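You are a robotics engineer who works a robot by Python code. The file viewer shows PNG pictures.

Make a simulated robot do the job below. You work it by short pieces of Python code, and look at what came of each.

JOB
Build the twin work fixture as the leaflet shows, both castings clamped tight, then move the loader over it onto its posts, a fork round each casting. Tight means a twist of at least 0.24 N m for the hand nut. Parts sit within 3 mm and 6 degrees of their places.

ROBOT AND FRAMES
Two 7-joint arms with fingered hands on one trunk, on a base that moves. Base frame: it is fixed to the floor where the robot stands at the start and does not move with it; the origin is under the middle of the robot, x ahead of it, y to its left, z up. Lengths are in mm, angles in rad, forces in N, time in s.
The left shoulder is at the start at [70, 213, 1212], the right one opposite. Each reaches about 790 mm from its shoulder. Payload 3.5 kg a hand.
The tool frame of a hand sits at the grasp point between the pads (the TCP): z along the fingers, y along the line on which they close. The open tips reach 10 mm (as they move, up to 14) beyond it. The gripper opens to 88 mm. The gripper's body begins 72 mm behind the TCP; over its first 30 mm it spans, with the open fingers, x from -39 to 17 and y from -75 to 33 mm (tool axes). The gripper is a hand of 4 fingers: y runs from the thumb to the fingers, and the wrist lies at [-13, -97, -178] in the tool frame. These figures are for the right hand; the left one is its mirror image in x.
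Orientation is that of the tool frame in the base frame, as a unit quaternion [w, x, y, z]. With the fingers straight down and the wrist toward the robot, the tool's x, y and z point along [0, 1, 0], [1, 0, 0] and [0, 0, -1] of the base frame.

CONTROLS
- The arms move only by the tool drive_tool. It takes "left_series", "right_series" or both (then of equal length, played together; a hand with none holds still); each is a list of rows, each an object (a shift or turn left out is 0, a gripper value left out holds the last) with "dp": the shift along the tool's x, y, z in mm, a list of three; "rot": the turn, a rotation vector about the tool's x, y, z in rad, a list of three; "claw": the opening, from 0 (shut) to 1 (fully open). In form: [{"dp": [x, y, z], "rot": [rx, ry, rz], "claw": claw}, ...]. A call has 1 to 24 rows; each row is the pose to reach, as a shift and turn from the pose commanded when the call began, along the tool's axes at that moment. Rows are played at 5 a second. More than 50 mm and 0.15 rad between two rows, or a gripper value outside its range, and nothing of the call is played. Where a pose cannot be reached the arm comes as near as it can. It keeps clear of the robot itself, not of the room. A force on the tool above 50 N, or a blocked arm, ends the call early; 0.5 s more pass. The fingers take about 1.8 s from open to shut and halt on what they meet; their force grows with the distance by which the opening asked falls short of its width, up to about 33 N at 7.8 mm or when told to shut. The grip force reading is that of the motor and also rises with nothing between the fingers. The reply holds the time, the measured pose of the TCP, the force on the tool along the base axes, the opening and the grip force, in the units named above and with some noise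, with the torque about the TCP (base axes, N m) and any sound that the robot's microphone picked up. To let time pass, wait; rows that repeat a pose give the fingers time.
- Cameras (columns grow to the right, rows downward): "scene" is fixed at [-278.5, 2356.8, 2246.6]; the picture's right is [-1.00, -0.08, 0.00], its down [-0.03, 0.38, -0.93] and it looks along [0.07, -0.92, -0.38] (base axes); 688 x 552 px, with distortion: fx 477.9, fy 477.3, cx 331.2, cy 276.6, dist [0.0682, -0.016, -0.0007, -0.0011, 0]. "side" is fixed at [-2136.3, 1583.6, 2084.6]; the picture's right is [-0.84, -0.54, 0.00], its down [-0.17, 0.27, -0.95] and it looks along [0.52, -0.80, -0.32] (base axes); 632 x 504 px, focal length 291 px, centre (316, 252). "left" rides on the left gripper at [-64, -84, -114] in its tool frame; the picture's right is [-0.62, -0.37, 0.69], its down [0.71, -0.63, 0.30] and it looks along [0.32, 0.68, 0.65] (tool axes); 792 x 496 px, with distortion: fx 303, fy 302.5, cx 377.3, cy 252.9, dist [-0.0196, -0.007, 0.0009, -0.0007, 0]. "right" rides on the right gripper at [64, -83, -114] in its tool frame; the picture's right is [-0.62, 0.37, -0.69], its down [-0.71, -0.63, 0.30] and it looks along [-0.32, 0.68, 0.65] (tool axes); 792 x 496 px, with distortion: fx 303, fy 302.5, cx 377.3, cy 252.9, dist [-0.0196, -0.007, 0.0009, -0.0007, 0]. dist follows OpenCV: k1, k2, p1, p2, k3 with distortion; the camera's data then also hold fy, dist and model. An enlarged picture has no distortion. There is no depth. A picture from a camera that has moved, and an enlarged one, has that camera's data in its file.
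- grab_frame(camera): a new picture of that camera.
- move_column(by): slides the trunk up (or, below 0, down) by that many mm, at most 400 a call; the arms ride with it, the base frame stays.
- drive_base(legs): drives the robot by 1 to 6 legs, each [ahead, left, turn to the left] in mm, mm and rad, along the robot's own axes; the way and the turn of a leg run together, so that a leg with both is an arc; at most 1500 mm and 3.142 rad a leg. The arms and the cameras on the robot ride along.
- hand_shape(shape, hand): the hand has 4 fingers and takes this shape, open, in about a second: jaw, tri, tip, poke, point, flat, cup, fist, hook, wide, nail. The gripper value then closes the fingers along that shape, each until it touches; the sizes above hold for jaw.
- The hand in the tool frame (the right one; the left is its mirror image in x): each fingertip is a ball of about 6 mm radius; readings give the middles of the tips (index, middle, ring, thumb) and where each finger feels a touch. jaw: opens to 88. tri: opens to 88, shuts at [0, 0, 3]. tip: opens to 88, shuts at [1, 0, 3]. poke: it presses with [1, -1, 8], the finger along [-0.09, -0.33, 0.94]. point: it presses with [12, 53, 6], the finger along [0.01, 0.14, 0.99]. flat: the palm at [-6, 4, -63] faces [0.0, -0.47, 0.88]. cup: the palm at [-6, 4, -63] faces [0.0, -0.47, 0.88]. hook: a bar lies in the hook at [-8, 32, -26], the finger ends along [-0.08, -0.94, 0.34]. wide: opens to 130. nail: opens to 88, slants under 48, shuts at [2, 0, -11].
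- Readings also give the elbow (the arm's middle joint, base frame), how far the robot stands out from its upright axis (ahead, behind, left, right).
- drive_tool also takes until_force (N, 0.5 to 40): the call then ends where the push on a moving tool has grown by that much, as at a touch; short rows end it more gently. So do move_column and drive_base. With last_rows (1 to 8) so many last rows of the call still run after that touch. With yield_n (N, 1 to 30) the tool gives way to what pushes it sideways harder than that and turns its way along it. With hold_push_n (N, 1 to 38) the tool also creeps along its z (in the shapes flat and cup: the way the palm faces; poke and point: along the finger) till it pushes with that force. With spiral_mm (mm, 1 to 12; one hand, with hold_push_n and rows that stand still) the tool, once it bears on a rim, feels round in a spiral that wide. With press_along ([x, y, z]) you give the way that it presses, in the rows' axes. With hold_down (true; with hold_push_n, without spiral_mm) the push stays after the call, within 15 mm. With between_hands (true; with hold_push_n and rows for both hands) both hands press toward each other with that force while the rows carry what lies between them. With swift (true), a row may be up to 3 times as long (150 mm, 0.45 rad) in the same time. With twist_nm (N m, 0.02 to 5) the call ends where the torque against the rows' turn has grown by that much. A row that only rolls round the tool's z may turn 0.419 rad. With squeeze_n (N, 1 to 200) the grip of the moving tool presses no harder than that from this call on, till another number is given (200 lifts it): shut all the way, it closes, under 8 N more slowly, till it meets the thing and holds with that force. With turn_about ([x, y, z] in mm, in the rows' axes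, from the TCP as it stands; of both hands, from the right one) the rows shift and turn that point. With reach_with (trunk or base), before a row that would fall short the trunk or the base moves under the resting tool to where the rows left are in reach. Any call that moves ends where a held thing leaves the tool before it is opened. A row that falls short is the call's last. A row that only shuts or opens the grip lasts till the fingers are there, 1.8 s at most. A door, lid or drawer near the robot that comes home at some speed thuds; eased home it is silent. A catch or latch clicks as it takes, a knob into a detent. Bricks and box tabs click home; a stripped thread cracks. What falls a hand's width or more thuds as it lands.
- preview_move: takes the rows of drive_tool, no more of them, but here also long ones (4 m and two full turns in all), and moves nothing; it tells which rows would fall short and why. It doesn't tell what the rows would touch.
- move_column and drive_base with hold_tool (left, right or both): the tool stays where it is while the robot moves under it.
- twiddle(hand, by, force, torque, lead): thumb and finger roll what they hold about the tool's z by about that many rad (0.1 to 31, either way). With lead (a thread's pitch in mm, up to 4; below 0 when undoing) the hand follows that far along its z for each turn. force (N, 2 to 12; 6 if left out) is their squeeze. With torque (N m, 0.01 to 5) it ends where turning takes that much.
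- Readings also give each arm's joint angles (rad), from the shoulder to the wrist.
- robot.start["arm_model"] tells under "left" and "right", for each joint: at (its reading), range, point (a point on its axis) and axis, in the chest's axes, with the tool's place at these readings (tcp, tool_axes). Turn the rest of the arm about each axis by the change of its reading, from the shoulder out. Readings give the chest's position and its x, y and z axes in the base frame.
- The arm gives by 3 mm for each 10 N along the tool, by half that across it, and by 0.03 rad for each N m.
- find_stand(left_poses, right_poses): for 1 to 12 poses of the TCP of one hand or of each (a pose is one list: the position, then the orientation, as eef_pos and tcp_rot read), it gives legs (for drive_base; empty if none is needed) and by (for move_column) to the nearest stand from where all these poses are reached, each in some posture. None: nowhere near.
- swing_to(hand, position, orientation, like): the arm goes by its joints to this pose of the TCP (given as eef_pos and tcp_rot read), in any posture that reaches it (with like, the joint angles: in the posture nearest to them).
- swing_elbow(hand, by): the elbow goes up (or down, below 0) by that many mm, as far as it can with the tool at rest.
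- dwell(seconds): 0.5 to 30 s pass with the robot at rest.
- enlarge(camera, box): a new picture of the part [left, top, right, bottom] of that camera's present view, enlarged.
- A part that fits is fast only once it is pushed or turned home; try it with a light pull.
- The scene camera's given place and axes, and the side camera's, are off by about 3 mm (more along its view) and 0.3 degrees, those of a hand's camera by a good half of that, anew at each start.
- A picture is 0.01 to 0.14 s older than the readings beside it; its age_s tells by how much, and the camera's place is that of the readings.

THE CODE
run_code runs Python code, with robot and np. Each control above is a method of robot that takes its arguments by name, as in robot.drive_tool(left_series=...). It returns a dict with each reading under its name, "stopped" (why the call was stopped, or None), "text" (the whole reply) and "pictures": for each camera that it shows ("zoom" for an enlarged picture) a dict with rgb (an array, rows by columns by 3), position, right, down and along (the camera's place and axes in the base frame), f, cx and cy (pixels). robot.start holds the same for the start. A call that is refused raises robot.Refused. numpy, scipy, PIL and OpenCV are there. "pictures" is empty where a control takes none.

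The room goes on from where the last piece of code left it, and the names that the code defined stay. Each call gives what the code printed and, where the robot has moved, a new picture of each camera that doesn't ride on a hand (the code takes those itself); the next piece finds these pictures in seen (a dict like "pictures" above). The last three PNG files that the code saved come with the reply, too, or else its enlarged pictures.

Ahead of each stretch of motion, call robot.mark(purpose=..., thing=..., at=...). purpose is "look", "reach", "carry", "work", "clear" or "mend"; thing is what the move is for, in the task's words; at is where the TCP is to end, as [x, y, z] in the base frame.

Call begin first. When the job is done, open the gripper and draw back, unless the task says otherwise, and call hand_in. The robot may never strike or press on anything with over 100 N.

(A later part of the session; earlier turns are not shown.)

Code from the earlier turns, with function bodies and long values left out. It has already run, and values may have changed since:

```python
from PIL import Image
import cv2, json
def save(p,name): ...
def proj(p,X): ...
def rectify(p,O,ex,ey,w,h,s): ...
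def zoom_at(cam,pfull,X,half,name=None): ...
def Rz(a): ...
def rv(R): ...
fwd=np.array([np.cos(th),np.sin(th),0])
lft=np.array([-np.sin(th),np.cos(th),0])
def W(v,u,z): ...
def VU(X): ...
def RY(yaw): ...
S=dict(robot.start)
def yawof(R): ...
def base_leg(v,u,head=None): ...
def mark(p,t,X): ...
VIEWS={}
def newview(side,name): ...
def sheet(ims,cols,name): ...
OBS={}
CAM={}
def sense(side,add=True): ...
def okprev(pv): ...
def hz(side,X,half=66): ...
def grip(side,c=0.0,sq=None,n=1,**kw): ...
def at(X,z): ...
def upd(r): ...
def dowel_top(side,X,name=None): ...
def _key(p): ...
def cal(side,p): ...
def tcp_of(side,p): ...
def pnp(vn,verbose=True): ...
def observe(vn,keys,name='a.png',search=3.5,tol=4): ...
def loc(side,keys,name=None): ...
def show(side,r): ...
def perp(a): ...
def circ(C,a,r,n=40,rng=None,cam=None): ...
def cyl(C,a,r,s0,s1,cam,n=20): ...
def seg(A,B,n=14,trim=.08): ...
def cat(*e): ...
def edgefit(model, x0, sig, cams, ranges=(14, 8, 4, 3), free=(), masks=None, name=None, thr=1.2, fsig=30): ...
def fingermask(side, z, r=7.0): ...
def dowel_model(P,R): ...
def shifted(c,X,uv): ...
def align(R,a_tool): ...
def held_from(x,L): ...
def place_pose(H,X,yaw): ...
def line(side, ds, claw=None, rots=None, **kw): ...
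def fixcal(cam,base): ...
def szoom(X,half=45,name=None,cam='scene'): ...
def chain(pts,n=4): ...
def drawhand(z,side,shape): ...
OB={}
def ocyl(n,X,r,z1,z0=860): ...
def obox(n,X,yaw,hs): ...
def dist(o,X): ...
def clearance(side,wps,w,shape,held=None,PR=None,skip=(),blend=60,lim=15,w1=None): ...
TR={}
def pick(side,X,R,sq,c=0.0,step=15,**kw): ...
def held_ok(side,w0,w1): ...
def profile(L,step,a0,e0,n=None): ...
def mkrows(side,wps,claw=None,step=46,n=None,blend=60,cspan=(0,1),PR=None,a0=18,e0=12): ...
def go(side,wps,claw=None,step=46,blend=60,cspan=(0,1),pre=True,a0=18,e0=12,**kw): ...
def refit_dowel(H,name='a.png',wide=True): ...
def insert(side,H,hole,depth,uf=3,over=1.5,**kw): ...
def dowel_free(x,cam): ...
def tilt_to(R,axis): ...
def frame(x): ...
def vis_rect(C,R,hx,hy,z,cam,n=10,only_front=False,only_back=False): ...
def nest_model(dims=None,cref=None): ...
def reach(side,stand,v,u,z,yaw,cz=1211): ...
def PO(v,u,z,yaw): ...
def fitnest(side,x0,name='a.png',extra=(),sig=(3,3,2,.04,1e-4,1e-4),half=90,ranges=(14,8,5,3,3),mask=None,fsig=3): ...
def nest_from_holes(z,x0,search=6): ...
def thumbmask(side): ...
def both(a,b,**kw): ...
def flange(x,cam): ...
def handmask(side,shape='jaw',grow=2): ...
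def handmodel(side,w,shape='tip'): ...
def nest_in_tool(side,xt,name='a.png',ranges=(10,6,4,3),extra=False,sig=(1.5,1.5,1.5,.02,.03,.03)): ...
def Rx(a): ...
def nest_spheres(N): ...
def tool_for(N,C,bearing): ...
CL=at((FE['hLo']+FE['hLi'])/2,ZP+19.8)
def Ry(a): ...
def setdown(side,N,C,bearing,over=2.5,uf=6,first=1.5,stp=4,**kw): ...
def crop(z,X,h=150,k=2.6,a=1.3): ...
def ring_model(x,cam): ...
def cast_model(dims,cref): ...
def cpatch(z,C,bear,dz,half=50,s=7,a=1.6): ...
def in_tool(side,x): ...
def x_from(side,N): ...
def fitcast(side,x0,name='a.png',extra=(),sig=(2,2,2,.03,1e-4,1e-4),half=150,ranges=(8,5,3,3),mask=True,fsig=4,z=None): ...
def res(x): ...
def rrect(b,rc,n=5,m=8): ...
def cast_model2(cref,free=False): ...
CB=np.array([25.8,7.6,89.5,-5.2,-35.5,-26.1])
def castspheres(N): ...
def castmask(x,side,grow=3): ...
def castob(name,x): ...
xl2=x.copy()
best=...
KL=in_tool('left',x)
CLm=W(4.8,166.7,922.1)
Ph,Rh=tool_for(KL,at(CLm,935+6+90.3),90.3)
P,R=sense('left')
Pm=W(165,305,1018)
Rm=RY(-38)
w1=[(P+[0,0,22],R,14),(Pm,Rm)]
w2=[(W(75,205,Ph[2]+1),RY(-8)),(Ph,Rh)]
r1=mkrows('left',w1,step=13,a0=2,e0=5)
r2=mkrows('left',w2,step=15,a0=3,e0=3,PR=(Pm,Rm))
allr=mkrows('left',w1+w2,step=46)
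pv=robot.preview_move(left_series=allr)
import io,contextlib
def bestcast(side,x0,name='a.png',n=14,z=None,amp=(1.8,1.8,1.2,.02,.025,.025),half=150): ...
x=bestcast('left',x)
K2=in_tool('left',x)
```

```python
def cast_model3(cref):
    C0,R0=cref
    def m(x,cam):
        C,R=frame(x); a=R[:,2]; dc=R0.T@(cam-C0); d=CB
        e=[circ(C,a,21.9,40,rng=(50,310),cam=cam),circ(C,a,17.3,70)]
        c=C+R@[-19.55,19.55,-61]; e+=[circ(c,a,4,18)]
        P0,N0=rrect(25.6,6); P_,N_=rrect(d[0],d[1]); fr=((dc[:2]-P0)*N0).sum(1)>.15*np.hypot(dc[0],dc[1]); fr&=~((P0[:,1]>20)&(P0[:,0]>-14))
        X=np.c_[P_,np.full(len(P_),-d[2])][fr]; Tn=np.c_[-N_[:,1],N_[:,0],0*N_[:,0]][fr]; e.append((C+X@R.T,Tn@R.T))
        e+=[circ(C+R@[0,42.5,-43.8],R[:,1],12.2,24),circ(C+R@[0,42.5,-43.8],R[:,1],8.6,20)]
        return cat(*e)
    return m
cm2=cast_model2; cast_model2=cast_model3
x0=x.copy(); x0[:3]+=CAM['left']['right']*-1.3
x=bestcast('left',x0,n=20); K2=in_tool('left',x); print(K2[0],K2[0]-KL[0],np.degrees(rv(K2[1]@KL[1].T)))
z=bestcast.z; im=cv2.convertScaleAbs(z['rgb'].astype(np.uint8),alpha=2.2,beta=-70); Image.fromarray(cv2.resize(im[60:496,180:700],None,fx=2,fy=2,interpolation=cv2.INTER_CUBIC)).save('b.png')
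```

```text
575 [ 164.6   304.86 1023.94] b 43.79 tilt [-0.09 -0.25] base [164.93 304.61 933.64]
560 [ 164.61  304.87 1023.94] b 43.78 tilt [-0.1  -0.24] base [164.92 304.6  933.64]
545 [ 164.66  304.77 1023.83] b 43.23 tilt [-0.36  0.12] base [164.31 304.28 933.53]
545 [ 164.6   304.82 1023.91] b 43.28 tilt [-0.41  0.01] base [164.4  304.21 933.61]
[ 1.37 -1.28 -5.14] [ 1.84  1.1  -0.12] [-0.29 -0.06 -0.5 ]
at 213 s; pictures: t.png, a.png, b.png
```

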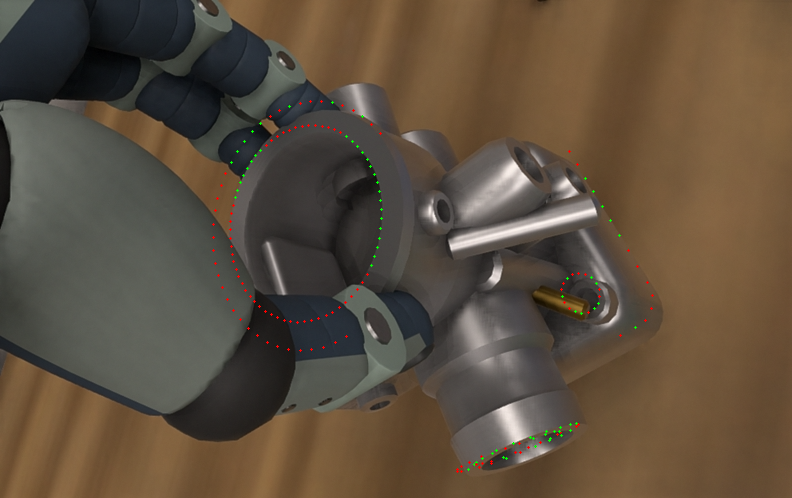

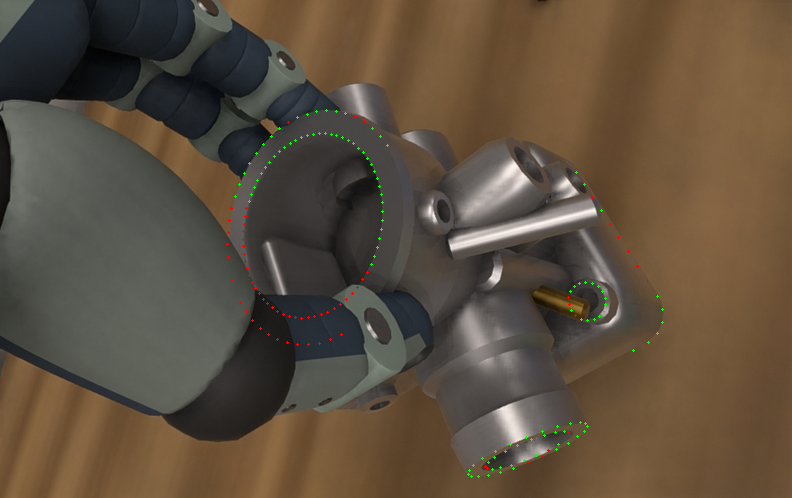

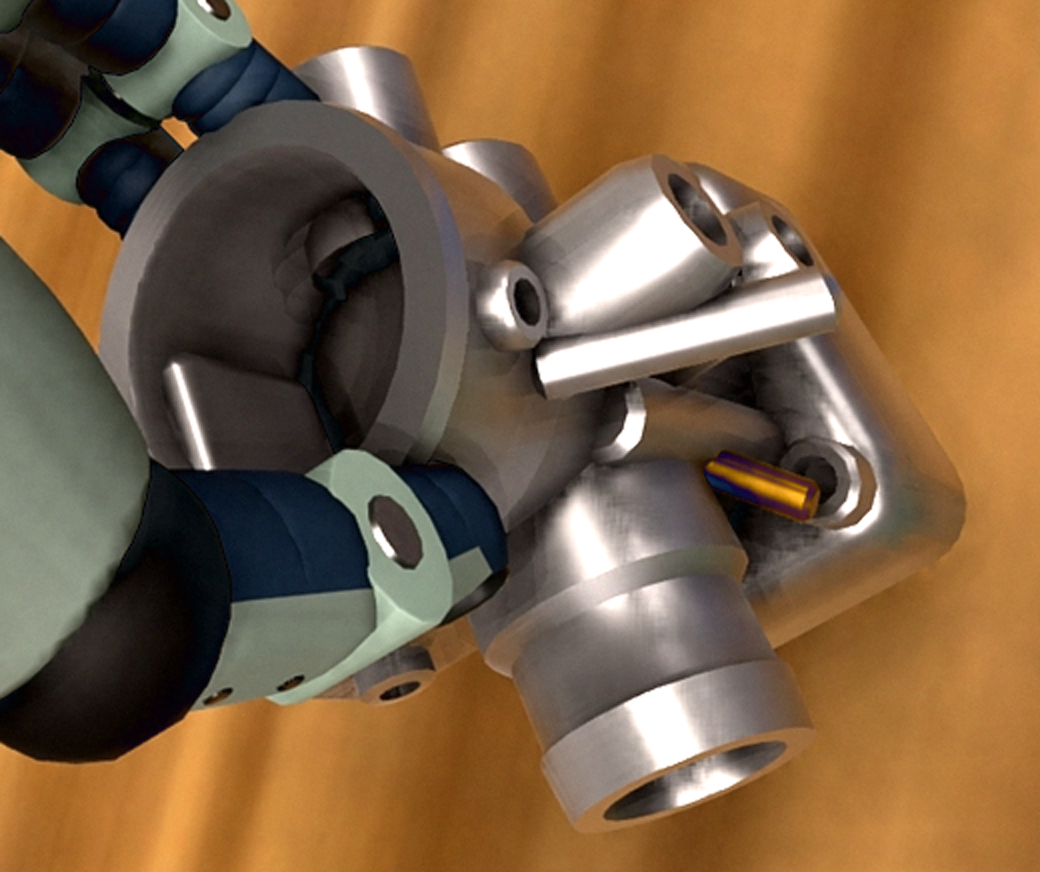

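```python
KL=K2
Ph,Rh=tool_for(KL,at(CLm,935+6+90.3),90.3)
w2=[(W(75,205,Ph[2]+1),RY(-8)),(Ph,Rh)]
r=go('left',w2,step=15,a0=3,e0=3)
vn=loc('left',['bNL','bFL','bNl','bFl','heelL','postL','postR','bFr','bNr'],'b.png'); save(VIEWS[vn]['full'],'c.png')
x=bestcast('left',x_from('left',KL),n=10,amp=(1,1,.7,.01,.01,.01)); K2=in_tool('left',x); print(K2[0],K2[0]-KL[0],np.degrees(rv(K2[1]@KL[1].T)))
```

```text
left vuz [   8.1   165.84 1024.66] yaw 8.2 tilt [-0.01  0.13] F [-0.54 -0.04 -2.8 ] M [-0.02, -0.03, -0.03] w 28.9 gf 27.9 stop: None t 218.9
    left_touch : [[-6.4, 19.4, 3.3], [6.0, 18.3, 4.0], None, [2.1, -22.2, 1.9]]
L52 corr [-0.88  0.11  2.09 -0.11  1.19 -0.34] {'bNl': 0.37, 'bFl': 0.14, 'heelL': 0.88, 'postL': 0.06, 'bFr': 0.11}
500 [   5.58  168.04 1029.11] b 87.34 tilt [-0.73 -0.23] base [  5.58 166.83 938.82]
495 [   5.38  167.7  1029.56] b 87.00 tilt [-1.13 -0.43] base [  5.5  165.8  939.28]
490 [   5.32  167.72 1029.54] b 86.93 tilt [-1.1  -0.57] base [  5.67 165.81 939.27]
460 [   5.67  168.05 1029.06] b 90.29 tilt [-0.79  0.1 ] base [  5.16 166.91 938.77]
[ 1.62 -1.15 -4.5 ] [0.26 0.13 0.64] [ 0.28 -1.17  2.89]
at 219 s; pictures: scene, side, c.png, t.png, a.png
```

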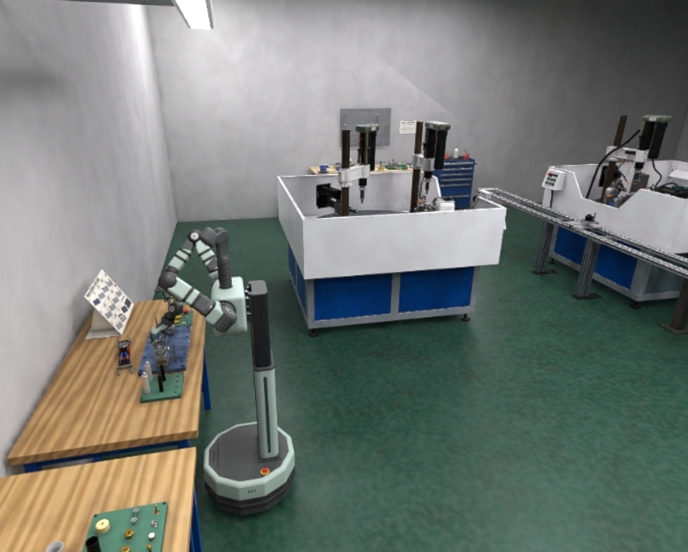

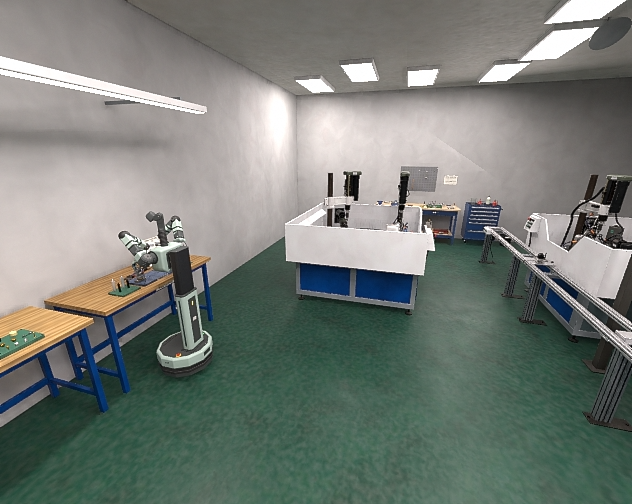

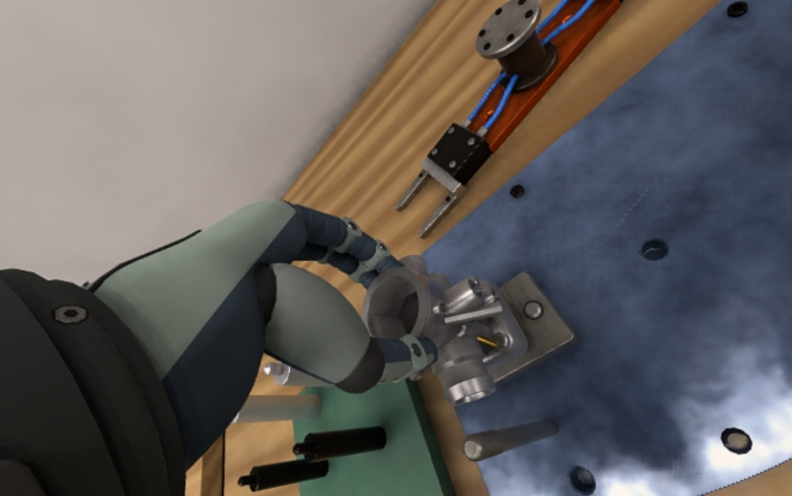

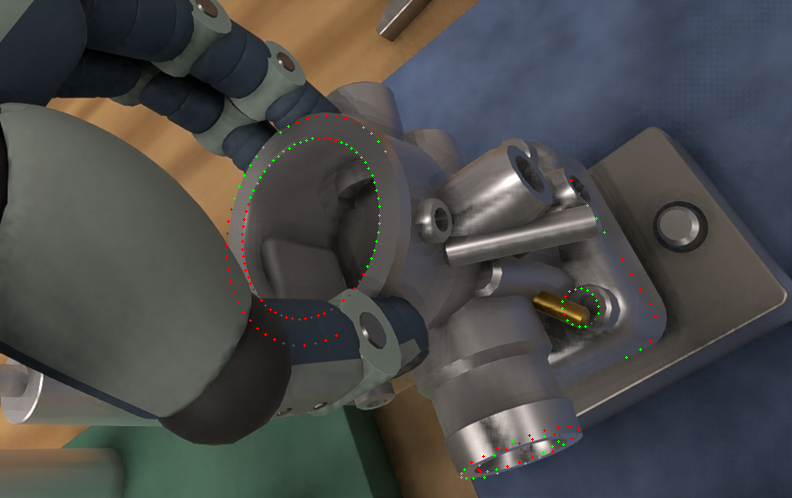

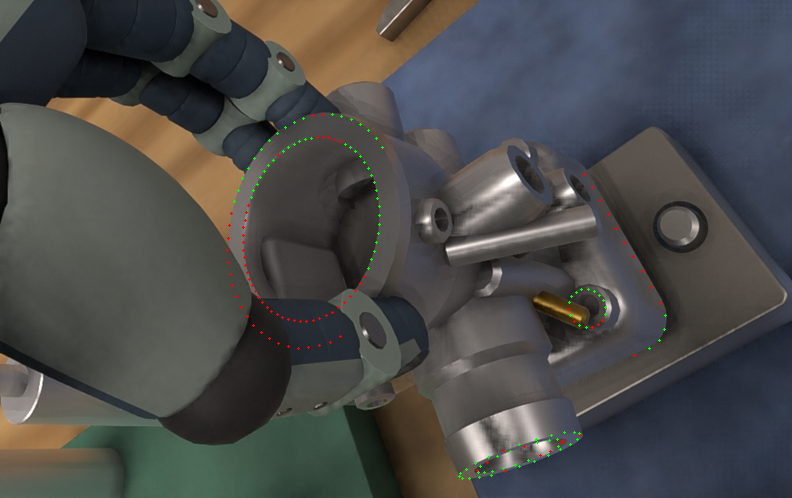

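```python
OBS.pop((vn,'heelL')); pnp(vn); VL1=vn
zn=hz('left',x[:3]-[0,0,28],150)
xa=x_from('left',KL); print('unchanged grip:',VU(xa[:3]),np.degrees(xa[3:]))
def overlay(z,x,model,col=(0,255,0),a=1.8,b=-40):
    im=cv2.convertScaleAbs(z['rgb'].astype(np.uint8),alpha=a,beta=b); X,_=model(frame(x))(x,z['position'])
    im=cv2.resize(im,None,fx=2,fy=2,interpolation=cv2.INTER_CUBIC)
    for u in proj(z,X): cv2.circle(im,(int(round(2*u[0]+.5)),int(round(2*u[1]+.5))),1,col,-1)
    return im
Image.fromarray(overlay(zn,xa,cast_model3)[100:,400:]).save('a.png')
zs=szoom(xa[:3]-[0,0,55],20); Image.fromarray(overlay(zs,xa,cm2,a=1.3,b=0)).save('b.png')
```

```text
L52 corr [-0.26  0.08  0.8   0.35  1.44  0.06] {'bNl': 0.03, 'bFl': 0.05, 'postL': 0.04, 'bFr': 0.12}
unchanged grip: [   5.5   167.71 1029.09] [90.25  0.42 -0.07]
at 219 s; pictures: a.png, b.png
```

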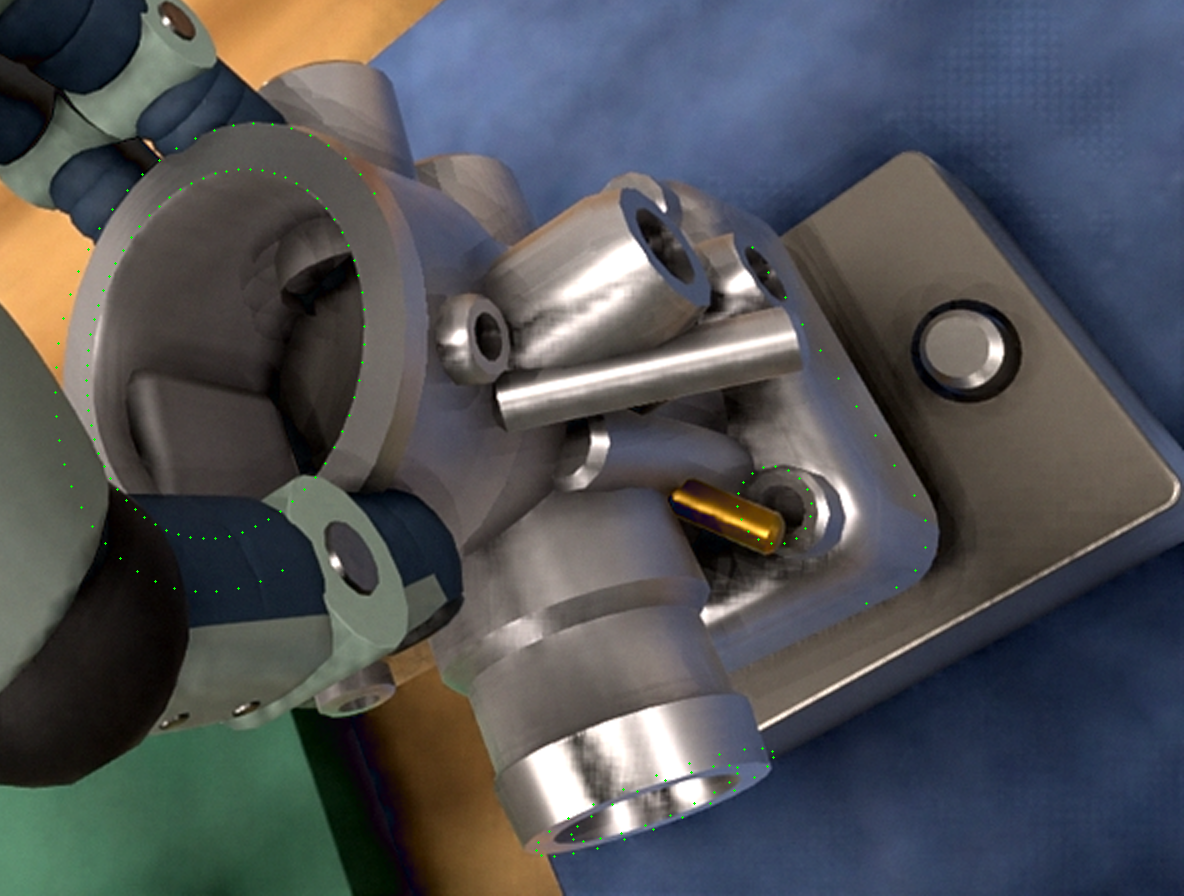

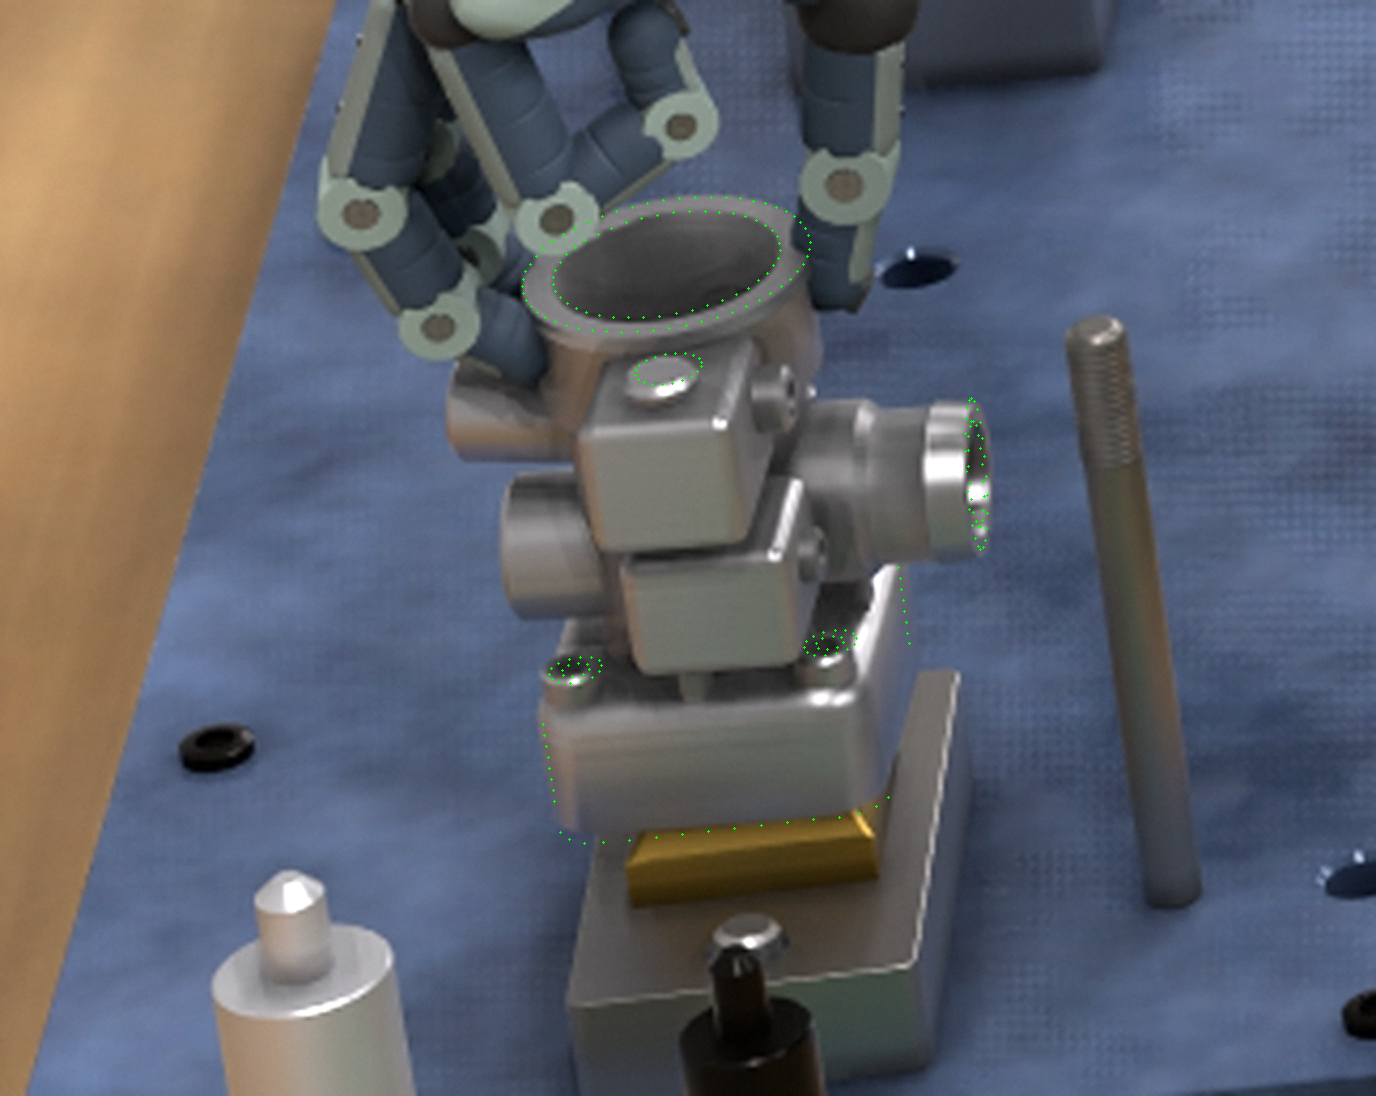

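```python
def cast_both(cref):
    m3=cast_model3(cref); m2=cm2(cref)
    return lambda x,cam: (m2 if np.linalg.norm(cam-cref[0])>800 else m3)(x,cam)
cast_model2=cast_both
xa2=xa.copy(); xa2[:3]+=CAM['left']['right']*.4+CAM['left']['down']*.4
x=fitcast('left',xa2,'a.png',extra=[zs],sig=(1,1,1,.03,.015,.015),ranges=(6,4,3,3),z=zn); xc=x.copy()
xn=fitnest('left',np.array([*CLm,np.radians(90.5),0,0]),'b.png',sig=(2,2,.5,.03,1e-4,1e-4),half=130,ranges=(8,5,3,3),mask=castmask(xc,'left'))
```

```text
casting [   5.47  167.71 1028.82] bearing 87.06 tilt [-1.28 -0.44] base [  5.54 165.57 938.54] sd [0.05 0.08 0.12] [0.11 0.06 0.06] [-0.25  0.19]
nest [  4.52 167.54 922.28] bearing 90.32739168798821 tilt [0. 0.] sd [0.1  0.09 0.41] []
at 219 s; pictures: a.png, b.png
```

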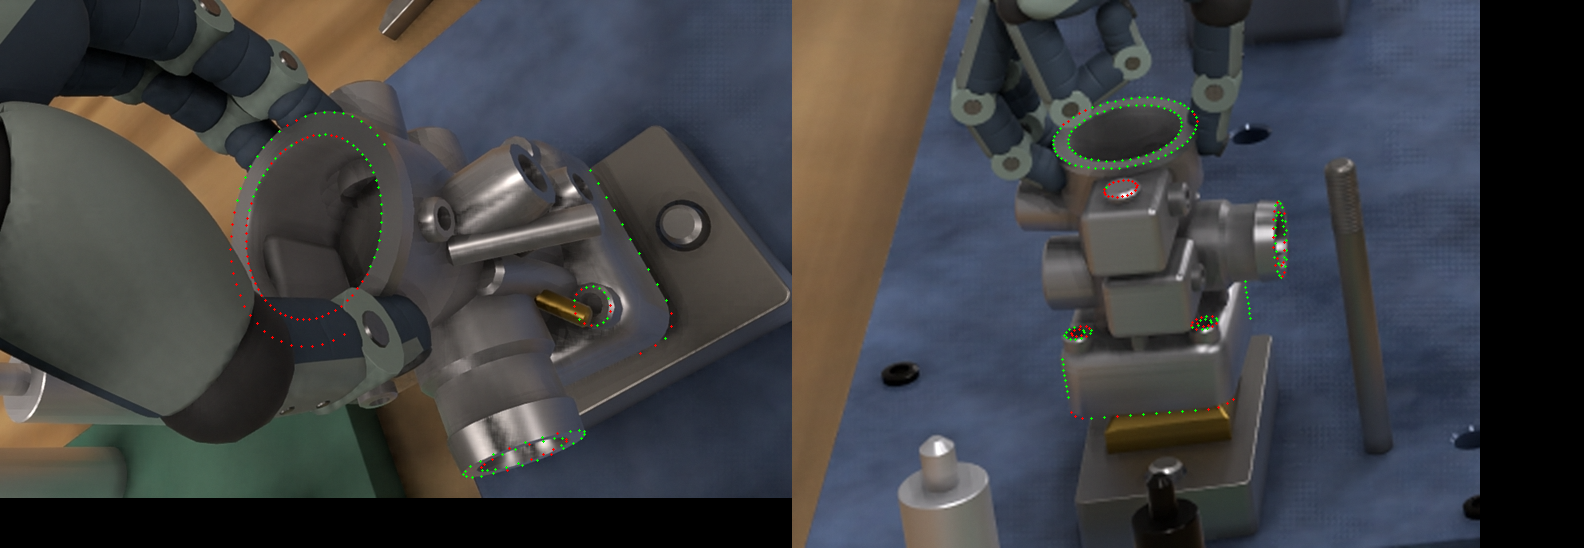

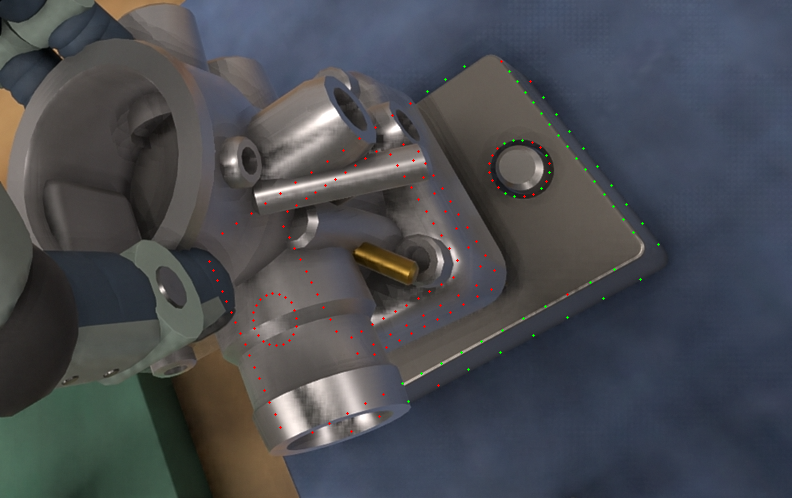

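```python
zb=hz('left',at(xn[:3],940)+W(-10,-15,0)-W(0,0,0),75)
ims=[]
for zz in(939.5,922.3):
    C=at(xn[:3],zz); s=10; h=55
    im=cv2.convertScaleAbs(rectify(zb,C+fwd*35+lft*20,-lft,-fwd,75,75,s),alpha=2.2,beta=-40)
    if zz>930: hv,hu=25.8,25.8
    else: hv,hu=27.05,47.05
    for q in(hv,-hv): im[int((35-q)*s),::6]=(0,255,0)
    im[::6,int((20+hu)*s)]=(0,255,0)
    ims.append(im)
sheet(ims,2,'a.png')
```

```text
at 219 s; pictures: a.png
```

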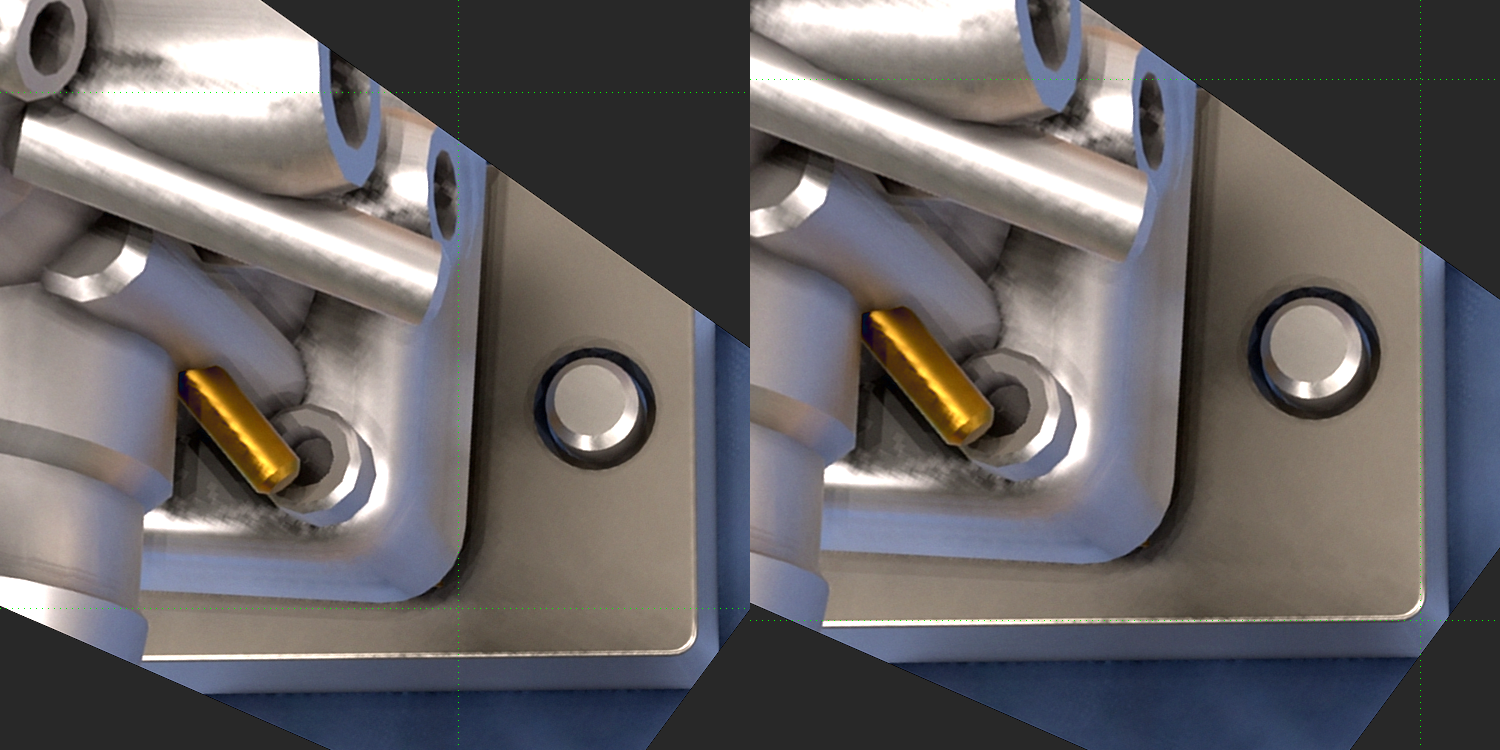

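```python
xc[:3]+=fwd*.25
KL=in_tool('left',xc); CLm=at(xn[:3],922.1)
r=setdown('left',KL,at(CLm,1012.4),90.4,over=2.5,uf=6,first=0.5)
vn=loc('left',['bNl','bFl','postL','bFr'],None)
xa=x_from('left',KL); zs=szoom(xa[:3]-[0,0,55],20)
x=fitcast('left',xa,'a.png',extra=[zs],sig=(1,1,1,.03,.015,.015),ranges=(6,4,3,3))
```

```text
shift [-1.14  0.02  0.  ] rot [1.27 0.48 3.34] down 16.44512713010579
left vuz [   6.56  166.12 1008.22] yaw 11.9 tilt [-0.14  1.19] F [-1.5   0.57 -0.7 ] M [0.01, 0.02, -0.06] w 28.9 gf 27.8 stop: stopped in row 6 (left hand): the force on the tool changed by as much as was asked; the commanded pose now lies on the row's line, as far along as the tool got t 221.2
    left_touch : [[-6.1, 17.7, 3.2], [6.3, 17.2, 3.2], None, [0.0, -21.7, 2.6]]
    stopped in row 6 (left hand) : the force on the tool changed by as much as was asked; the commanded pose now lies on the row's line, as far along as the tool got
L53 corr [-0.07  0.17  0.63  0.36  1.58  0.25] {'bNl': 0.06, 'bFl': 0.04, 'postL': 0.07}
casting [   3.78  166.93 1012.36] bearing 92.35 tilt [-0.    0.32] base [  3.3  167.08 922.06] sd [0.05 0.08 0.11] [0.12 0.06 0.06] [-0.18 -0.63]
at 221 s; pictures: scene, side, a.png
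```

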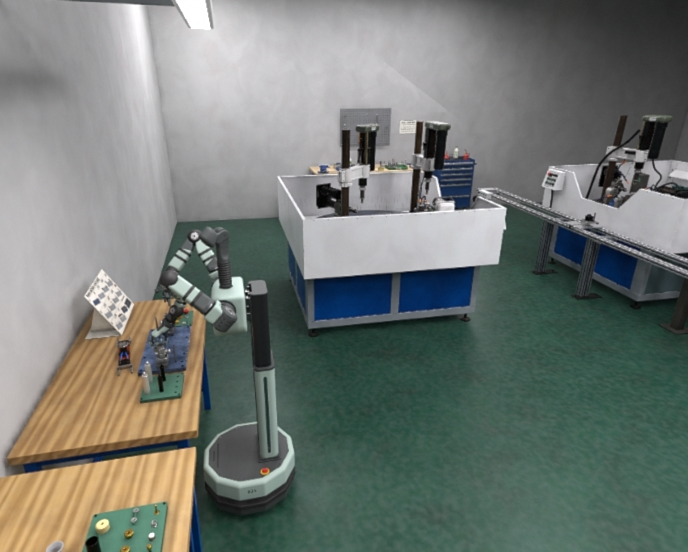

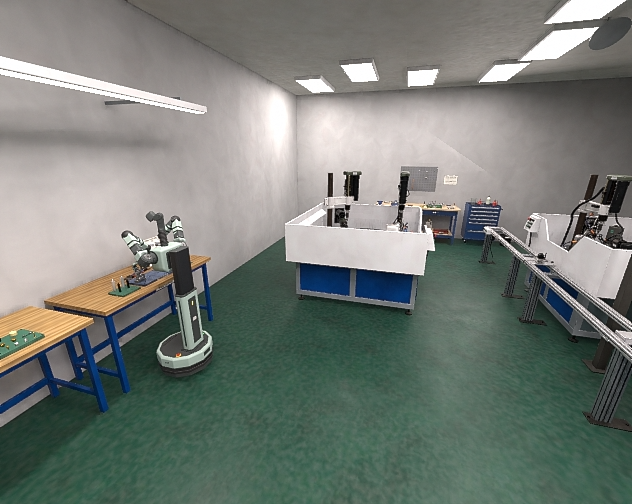

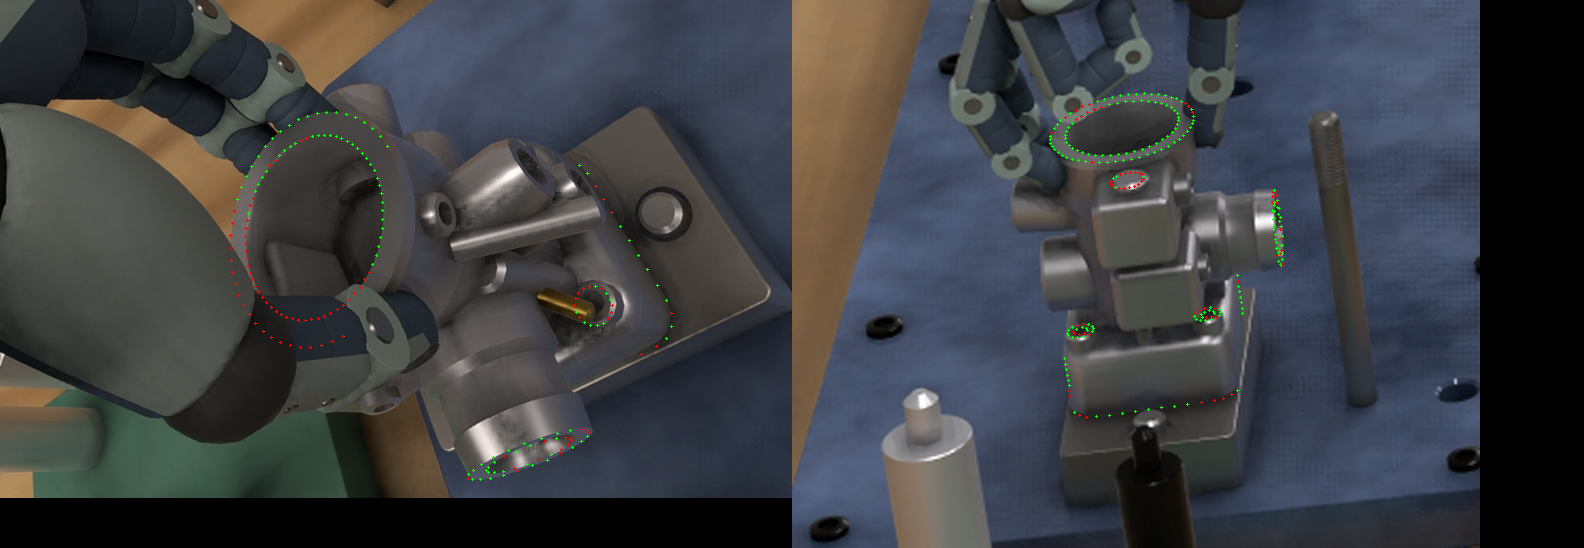

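```python
xL_seated=x.copy()
def footview(side,Cn,zc,name,dv=-10,du=-15):
    zb=hz(side,at(Cn,930)+fwd*dv+lft*du,80); C=at(Cn,zc); s=10
    im=cv2.convertScaleAbs(rectify(zb,C+fwd*35+lft*35,-lft,-fwd,90,75,s),alpha=2.2,beta=-40)
    for q in(25.8,-25.8): im[int((35-q)*s),::6]=(0,255,0); im[::6,int((35+q)*s)]=(0,255,0)
    Image.fromarray(im).save(name)
footview('left',CL,922.9,'a.png')
print(S['left_joint angles'],S['left_elbow'])
```

```text
[2.332, -0.136, 1.052, 2.208, 1.168, 0.112, 0.859] [614.2, 397.6, 1407.3]
at 221 s; pictures: a.png
```

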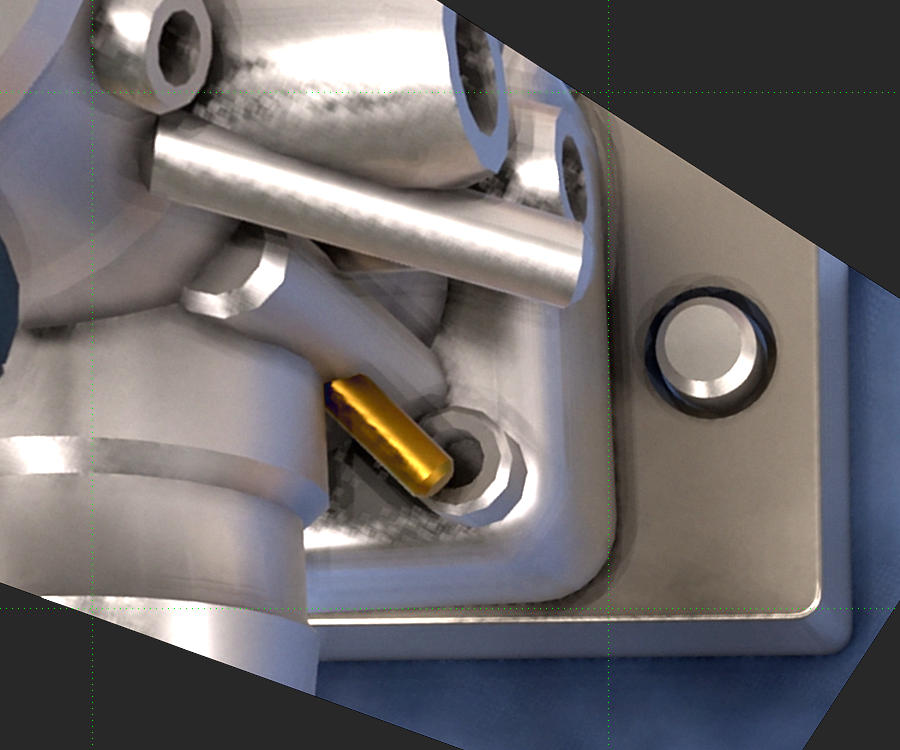

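```python
tasks=[('left','heel1',-15,319,968,(-90,-60,45,90)),('left','heel2',-14,407,968,(-90,-60,45,90)),
('left','heelL',-87.8,167.9,985,(60,75,90,105)),('left','heelR',92.8,-169.4,985,(-90,-75,-60,-45)),
('right','strapA',-2,-310,895,(-93,87)),('right','strapB',-18,-362,895,(-70,110)),
('right','strapL',-57.8,167.6,1010,(90,)),('right','strapR',62.8,-169.1,1010,(-90,90)),
('right','wash',-75,-350,890,(-90,-45,0,45,90)),('right','studL',-57.8,167.6,1010,(45,60,90,120)),('right','studR',62.8,-169.1,1010,(-90,-45,0,45,90)),
('left','post',47,360,1000,(-90,-45,0)),('left','postL',3,54,1010,(-90,-60,-30,0)),('left','postR',2,-56,1010,(-90,-60,-30,0)),
('left','ldPick',210,2,940,(-50,-30,-10,10)),('left','ldPlace',2.6,-1,1060,(-60,-40,-20,0)),('right','ldPick',210,2,940,(-10,10,30,50)),('right','ldPlace',2.6,-1,1060,(0,20,40,60))]
for st in((-410,-10),(-390,-20),(-400,-45)):
    print(st)
    for s_,n,v,u,z_,ys in tasks: print('  ',s_[0],n,{y:reach(s_,st,v,u,z_,y) for y in ys})
print(TR)
```

```text
(-410, -10)
   l heel1 {-90: '0.48', -60: '0.54', 45: '0.12', 90: '0.37'}
   l heel2 {-90: '0.39', -60: '0.42', 45: '0.26', 90: '0.41'}
   l heelL {60: '  - ', 75: '0.08', 90: '0.18', 105: '0.28'}
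   l heelR {-90: '0.24', -75: '0.28', -60: '0.28', -45: '0.24'}
   r strapA {-93: '0.46', 87: '0.74'}
   r strapB {-70: '0.34', 110: '0.69'}
   r strapL {90: '0.34'}
   r strapR {-90: '0.20', 90: '0.78'}
   r wash {-90: '0.24', -45: '0.04', 0: '0.10', 45: '0.36', 90: '0.60'}
   r studL {45: '0.17', 60: '0.27', 90: '0.34', 120: '0.26'}
   r studR {-90: '0.20', -45: '0.41', 0: '0.32', 45: '0.45', 90: '0.78'}
   l post {-90: '0.44', -45: '0.54', 0: '0.44'}
   l postL {-90: '0.50', -60: '0.30', -30: '0.18', 0: '0.20'}
   l postR {-90: '0.63', -60: '0.46', -30: '0.40', 0: '0.23'}
   l ldPick {-50: '0.53', -30: '0.49', -10: '0.40', 10: '0.26'}
   l ldPlace {-60: '0.37', -40: '0.29', -20: '0.28', 0: '0.33'}
   r ldPick {-10: '0.19', 10: '0.34', 30: '0.45', 50: '0.49'}
   r ldPlace {0: '0.37', 20: '0.33', 40: '0.33', 60: '0.40'}
(-390, -20)
   l heel1 {-90: '0.41', -60: '0.43', 45: '0.05', 90: '0.29'}
   l heel2 {-90: '0.38', -60: '0.41', 45: '0.19', 90: '0.38'}
   l heelL {60: '  - ', 75: '  - ', 90: '0.09', 105: '0.18'}
   l heelR {-90: '0.31', -75: '0.33', -60: '0.32', -45: '0.28'}
   r strapA {-93: '0.45', 87: '0.64'}
   r strapB {-70: '0.26', 110: '0.65'}
   r strapL {90: '0.31'}
   r strapR {-90: '0.21', 90: '0.68'}
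   r wash {-90: '0.17', -45: '  - ', 0: '0.03', 45: '0.28', 90: '0.51'}
   r studL {45: '0.12', 60: '0.22', 90: '0.31', 120: '0.24'}
   r studR {-90: '0.21', -45: '0.39', 0: '0.24', 45: '0.36', 90: '0.68'}
   l post {-90: '0.38', -45: '0.50', 0: '0.40'}
   l postL {-90: '0.42', -60: '0.22', -30: '0.10', 0: '0.10'}
   l postR {-90: '0.54', -60: '0.36', -30: '0.31', 0: '0.23'}
   l ldPick {-50: '0.59', -30: '0.55', -10: '0.46', 10: '0.32'}
   l ldPlace {-60: '0.28', -40: '0.20', -20: '0.19', 0: '0.23'}
   r ldPick {-10: '0.19', 10: '0.34', 30: '0.45', 50: '0.50'}
   r ldPlace {0: '0.35', 20: '0.29', 40: '0.28', 60: '0.34'}
(-400, -45)
   l heel1 {-90: '0.40', -60: '0.43', 45: '0.12', 90: '0.34'}
   l heel2 {-90: '0.37', -60: '0.41', 45: '0.28', 90: '0.41'}
   l heelL {60: '  - ', 75: '  - ', 90: '0.08', 105: '0.18'}
   l heelR {-90: '0.37', -75: '0.40', -60: '0.39', -45: '0.35'}
   r strapA {-93: '0.43', 87: '0.65'}
   r strapB {-70: '0.29', 110: '0.68'}
   r strapL {90: '0.23'}
   r strapR {-90: '0.13', 90: '0.72'}
   r wash {-90: '0.20', -45: '  - ', 0: '  - ', 45: '0.24', 90: '0.48'}
   r studL {45: '0.06', 60: '0.15', 90: '0.23', 120: '0.16'}
   r studR {-90: '0.13', -45: '0.33', 0: '0.30', 45: '0.40', 90: '0.72'}
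   l post {-90: '0.37', -45: '0.51', 0: '0.49'}
   l postL {-90: '0.45', -60: '0.25', -30: '0.11', 0: '0.09'}
   l postR {-90: '0.53', -60: '0.35', -30: '0.28', 0: '0.31'}
   l ldPick {-50: '0.63', -30: '0.60', -10: '0.51', 10: '0.37'}
   l ldPlace {-60: '0.28', -40: '0.20', -20: '0.17', 0: '0.21'}
   r ldPick {-10: '0.09', 10: '0.26', 30: '0.37', 50: '0.41'}
   r ldPlace {0: '0.28', 20: '0.39', 40: '0.38', 60: '0.43'}
{'heel1': array([692.4 , 446.32, 990.  ]), 'heel2': array([667.35, 530.68, 990.  ]), 'post1': array([ 750.01,  463.1 , 1012.  ]), 'post2': array([ 724.96,  547.46, 1012.  ])}
at 221 s; pictures: none, as the robot has not moved
```

```python
castob('castL',xL_seated)
for k in('d1','d2','d3','d4'): OB.pop(k,None)
P,R=sense('left'); Cc=xL_seated[:3]
Rr=Rz(np.radians(-2.3)); P1=Cc+Rr@(P-Cc); R1=Rr@R
row0={'dp':[float(v) for v in R.T@(P1-P)],'rot':[float(v) for v in R.T@rv(Rr)]}
Pw=at(TR['heel1'],1022); Rw=RY(90)
wps=[(P1+[0,0,45],R1,20),(W(-8,270,1056),RY(72),50),(Pw,Rw)]
clearance('left',wps,52,'tri',w1=40,lim=20)
rr=mkrows('left',wps,claw=40/88,a0=10,cspan=(.5,1))
for q in rr:
    if 'claw' in q: q['claw']=float(0.6+(40/88-0.6)*(q['claw']-S['left_grip_width']/88)/(40/88-S['left_grip_width']/88))
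rows=[row0,{**row0,'claw':0.6}]+rr
pv=robot.preview_move(left_series=rows); print(len(rows),pv['text'],[round(q.get('claw',-1),2) for q in rows])
if okprev(pv):
    mark('clear','left casting',Pw)
    r=upd(robot.drive_tool(left_series=rows)); show('left',r)
    save(CAM['left'],'a.png')
```

```text
clearance {'castL': (0.6, '0%', [-1, -32, -4]), 'castL_blk': (15.9, '1%', [8, 31, 2]), 'castL_spg': (17.9, '0%', [0, -32, 2]), 'castL_cyl': (2.5, '0%', [-7, 32, 2]), 'castL_pins': (15.7, '0%', [0, -32, 2])}
16 every row is in reach
left fingertips at the last pose, as now bent (base frame): [[694.0, 468.0, 1020.0], [681.0, 464.0, 1019.0], [674.0, 437.0, 1078.0], [701.0, 422.0, 1021.0]] [-1, 0.6, -1, -1, -1, -1, -1, -1, -1, 0.58, 0.56, 0.54, 0.52, 0.5, 0.48, 0.45]
left vuz [ -12.87  319.91 1023.49] yaw 89.7 tilt [ 0.11 -0.06] F [-0.82 -0.27 -0.4 ] M [0.0, 0.0, -0.03] w 40.8 gf 0.0 stop: None t 225.8
at 226 s; pictures: scene, side, a.png
```

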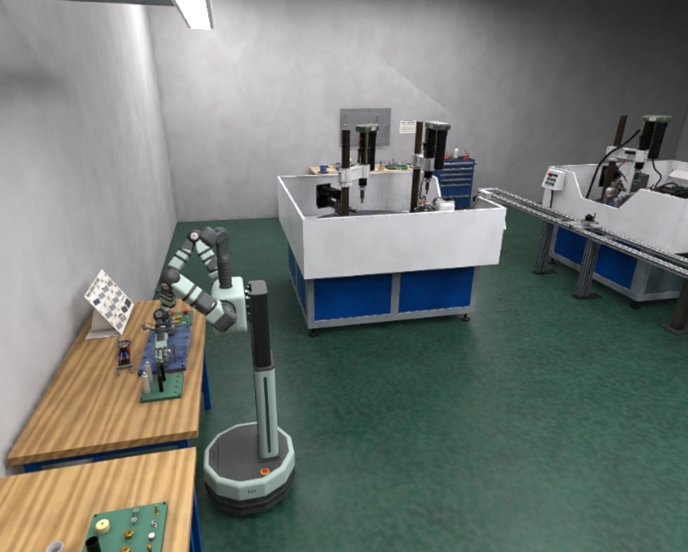

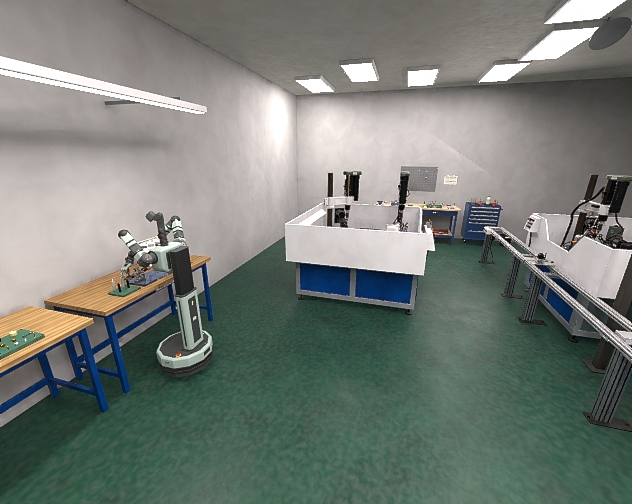

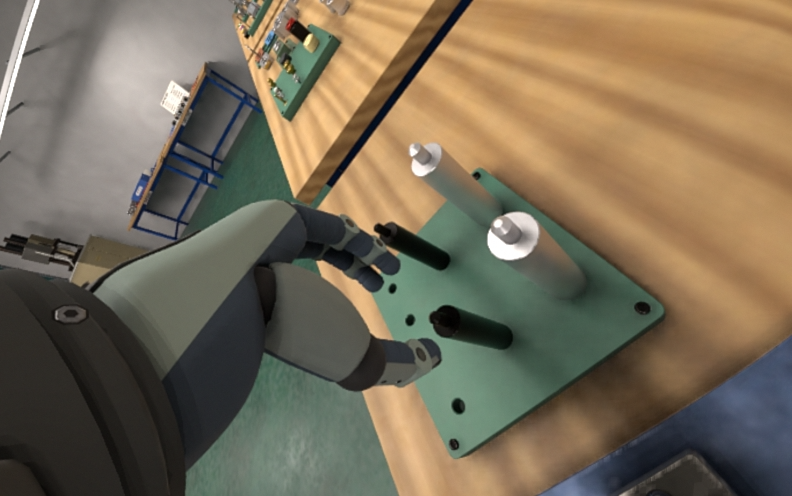

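```python
VT7='T7'; V=newview('left',VT7)
for k in TR: V['zooms'].append(zoom_at('left',V['full'],TR[k]-[0,0,40],75))
mark('reach','heel post',at(TR['heel1'],968))
r=upd(robot.drive_base(legs=[base_leg(-425,-3)],hold_tool='left')); print(r['stopped'],S['robot x, y, heading'],VU(np.array([*S['robot x, y, heading'][:2],0]))); show('left',r); show('right',r)
z1=hz('left',TR['heel1']-[0,0,40],66); save(z1,'a.png')
zs=szoom(W(15,360,955),28,'b.png'); save(zs,'b.png')
z2=szoom(at(CL,965),22); save(z2,'c.png')
```

```text
None [396.2, 26.3, 0.293] [-422.09    5.27    0.  ]
left vuz [ -13.15  317.93 1022.59] yaw 89.8 tilt [ 0.18 -0.  ] F [0.59 0.55 0.4 ] M [0.0, 0.01, 0.01] w 40.8 gf 0.0 stop: None t 229.2
right vuz [ -31.88 -391.2  1056.3 ] yaw -70.1 tilt [0.15 0.12] F [-0.03 -0.1   0.6 ] M [0.01, -0.01, -0.02] w 52.5 gf 0.0 stop: None t 229.2
at 229 s; pictures: scene, side, a.png, b.png, c.png
```

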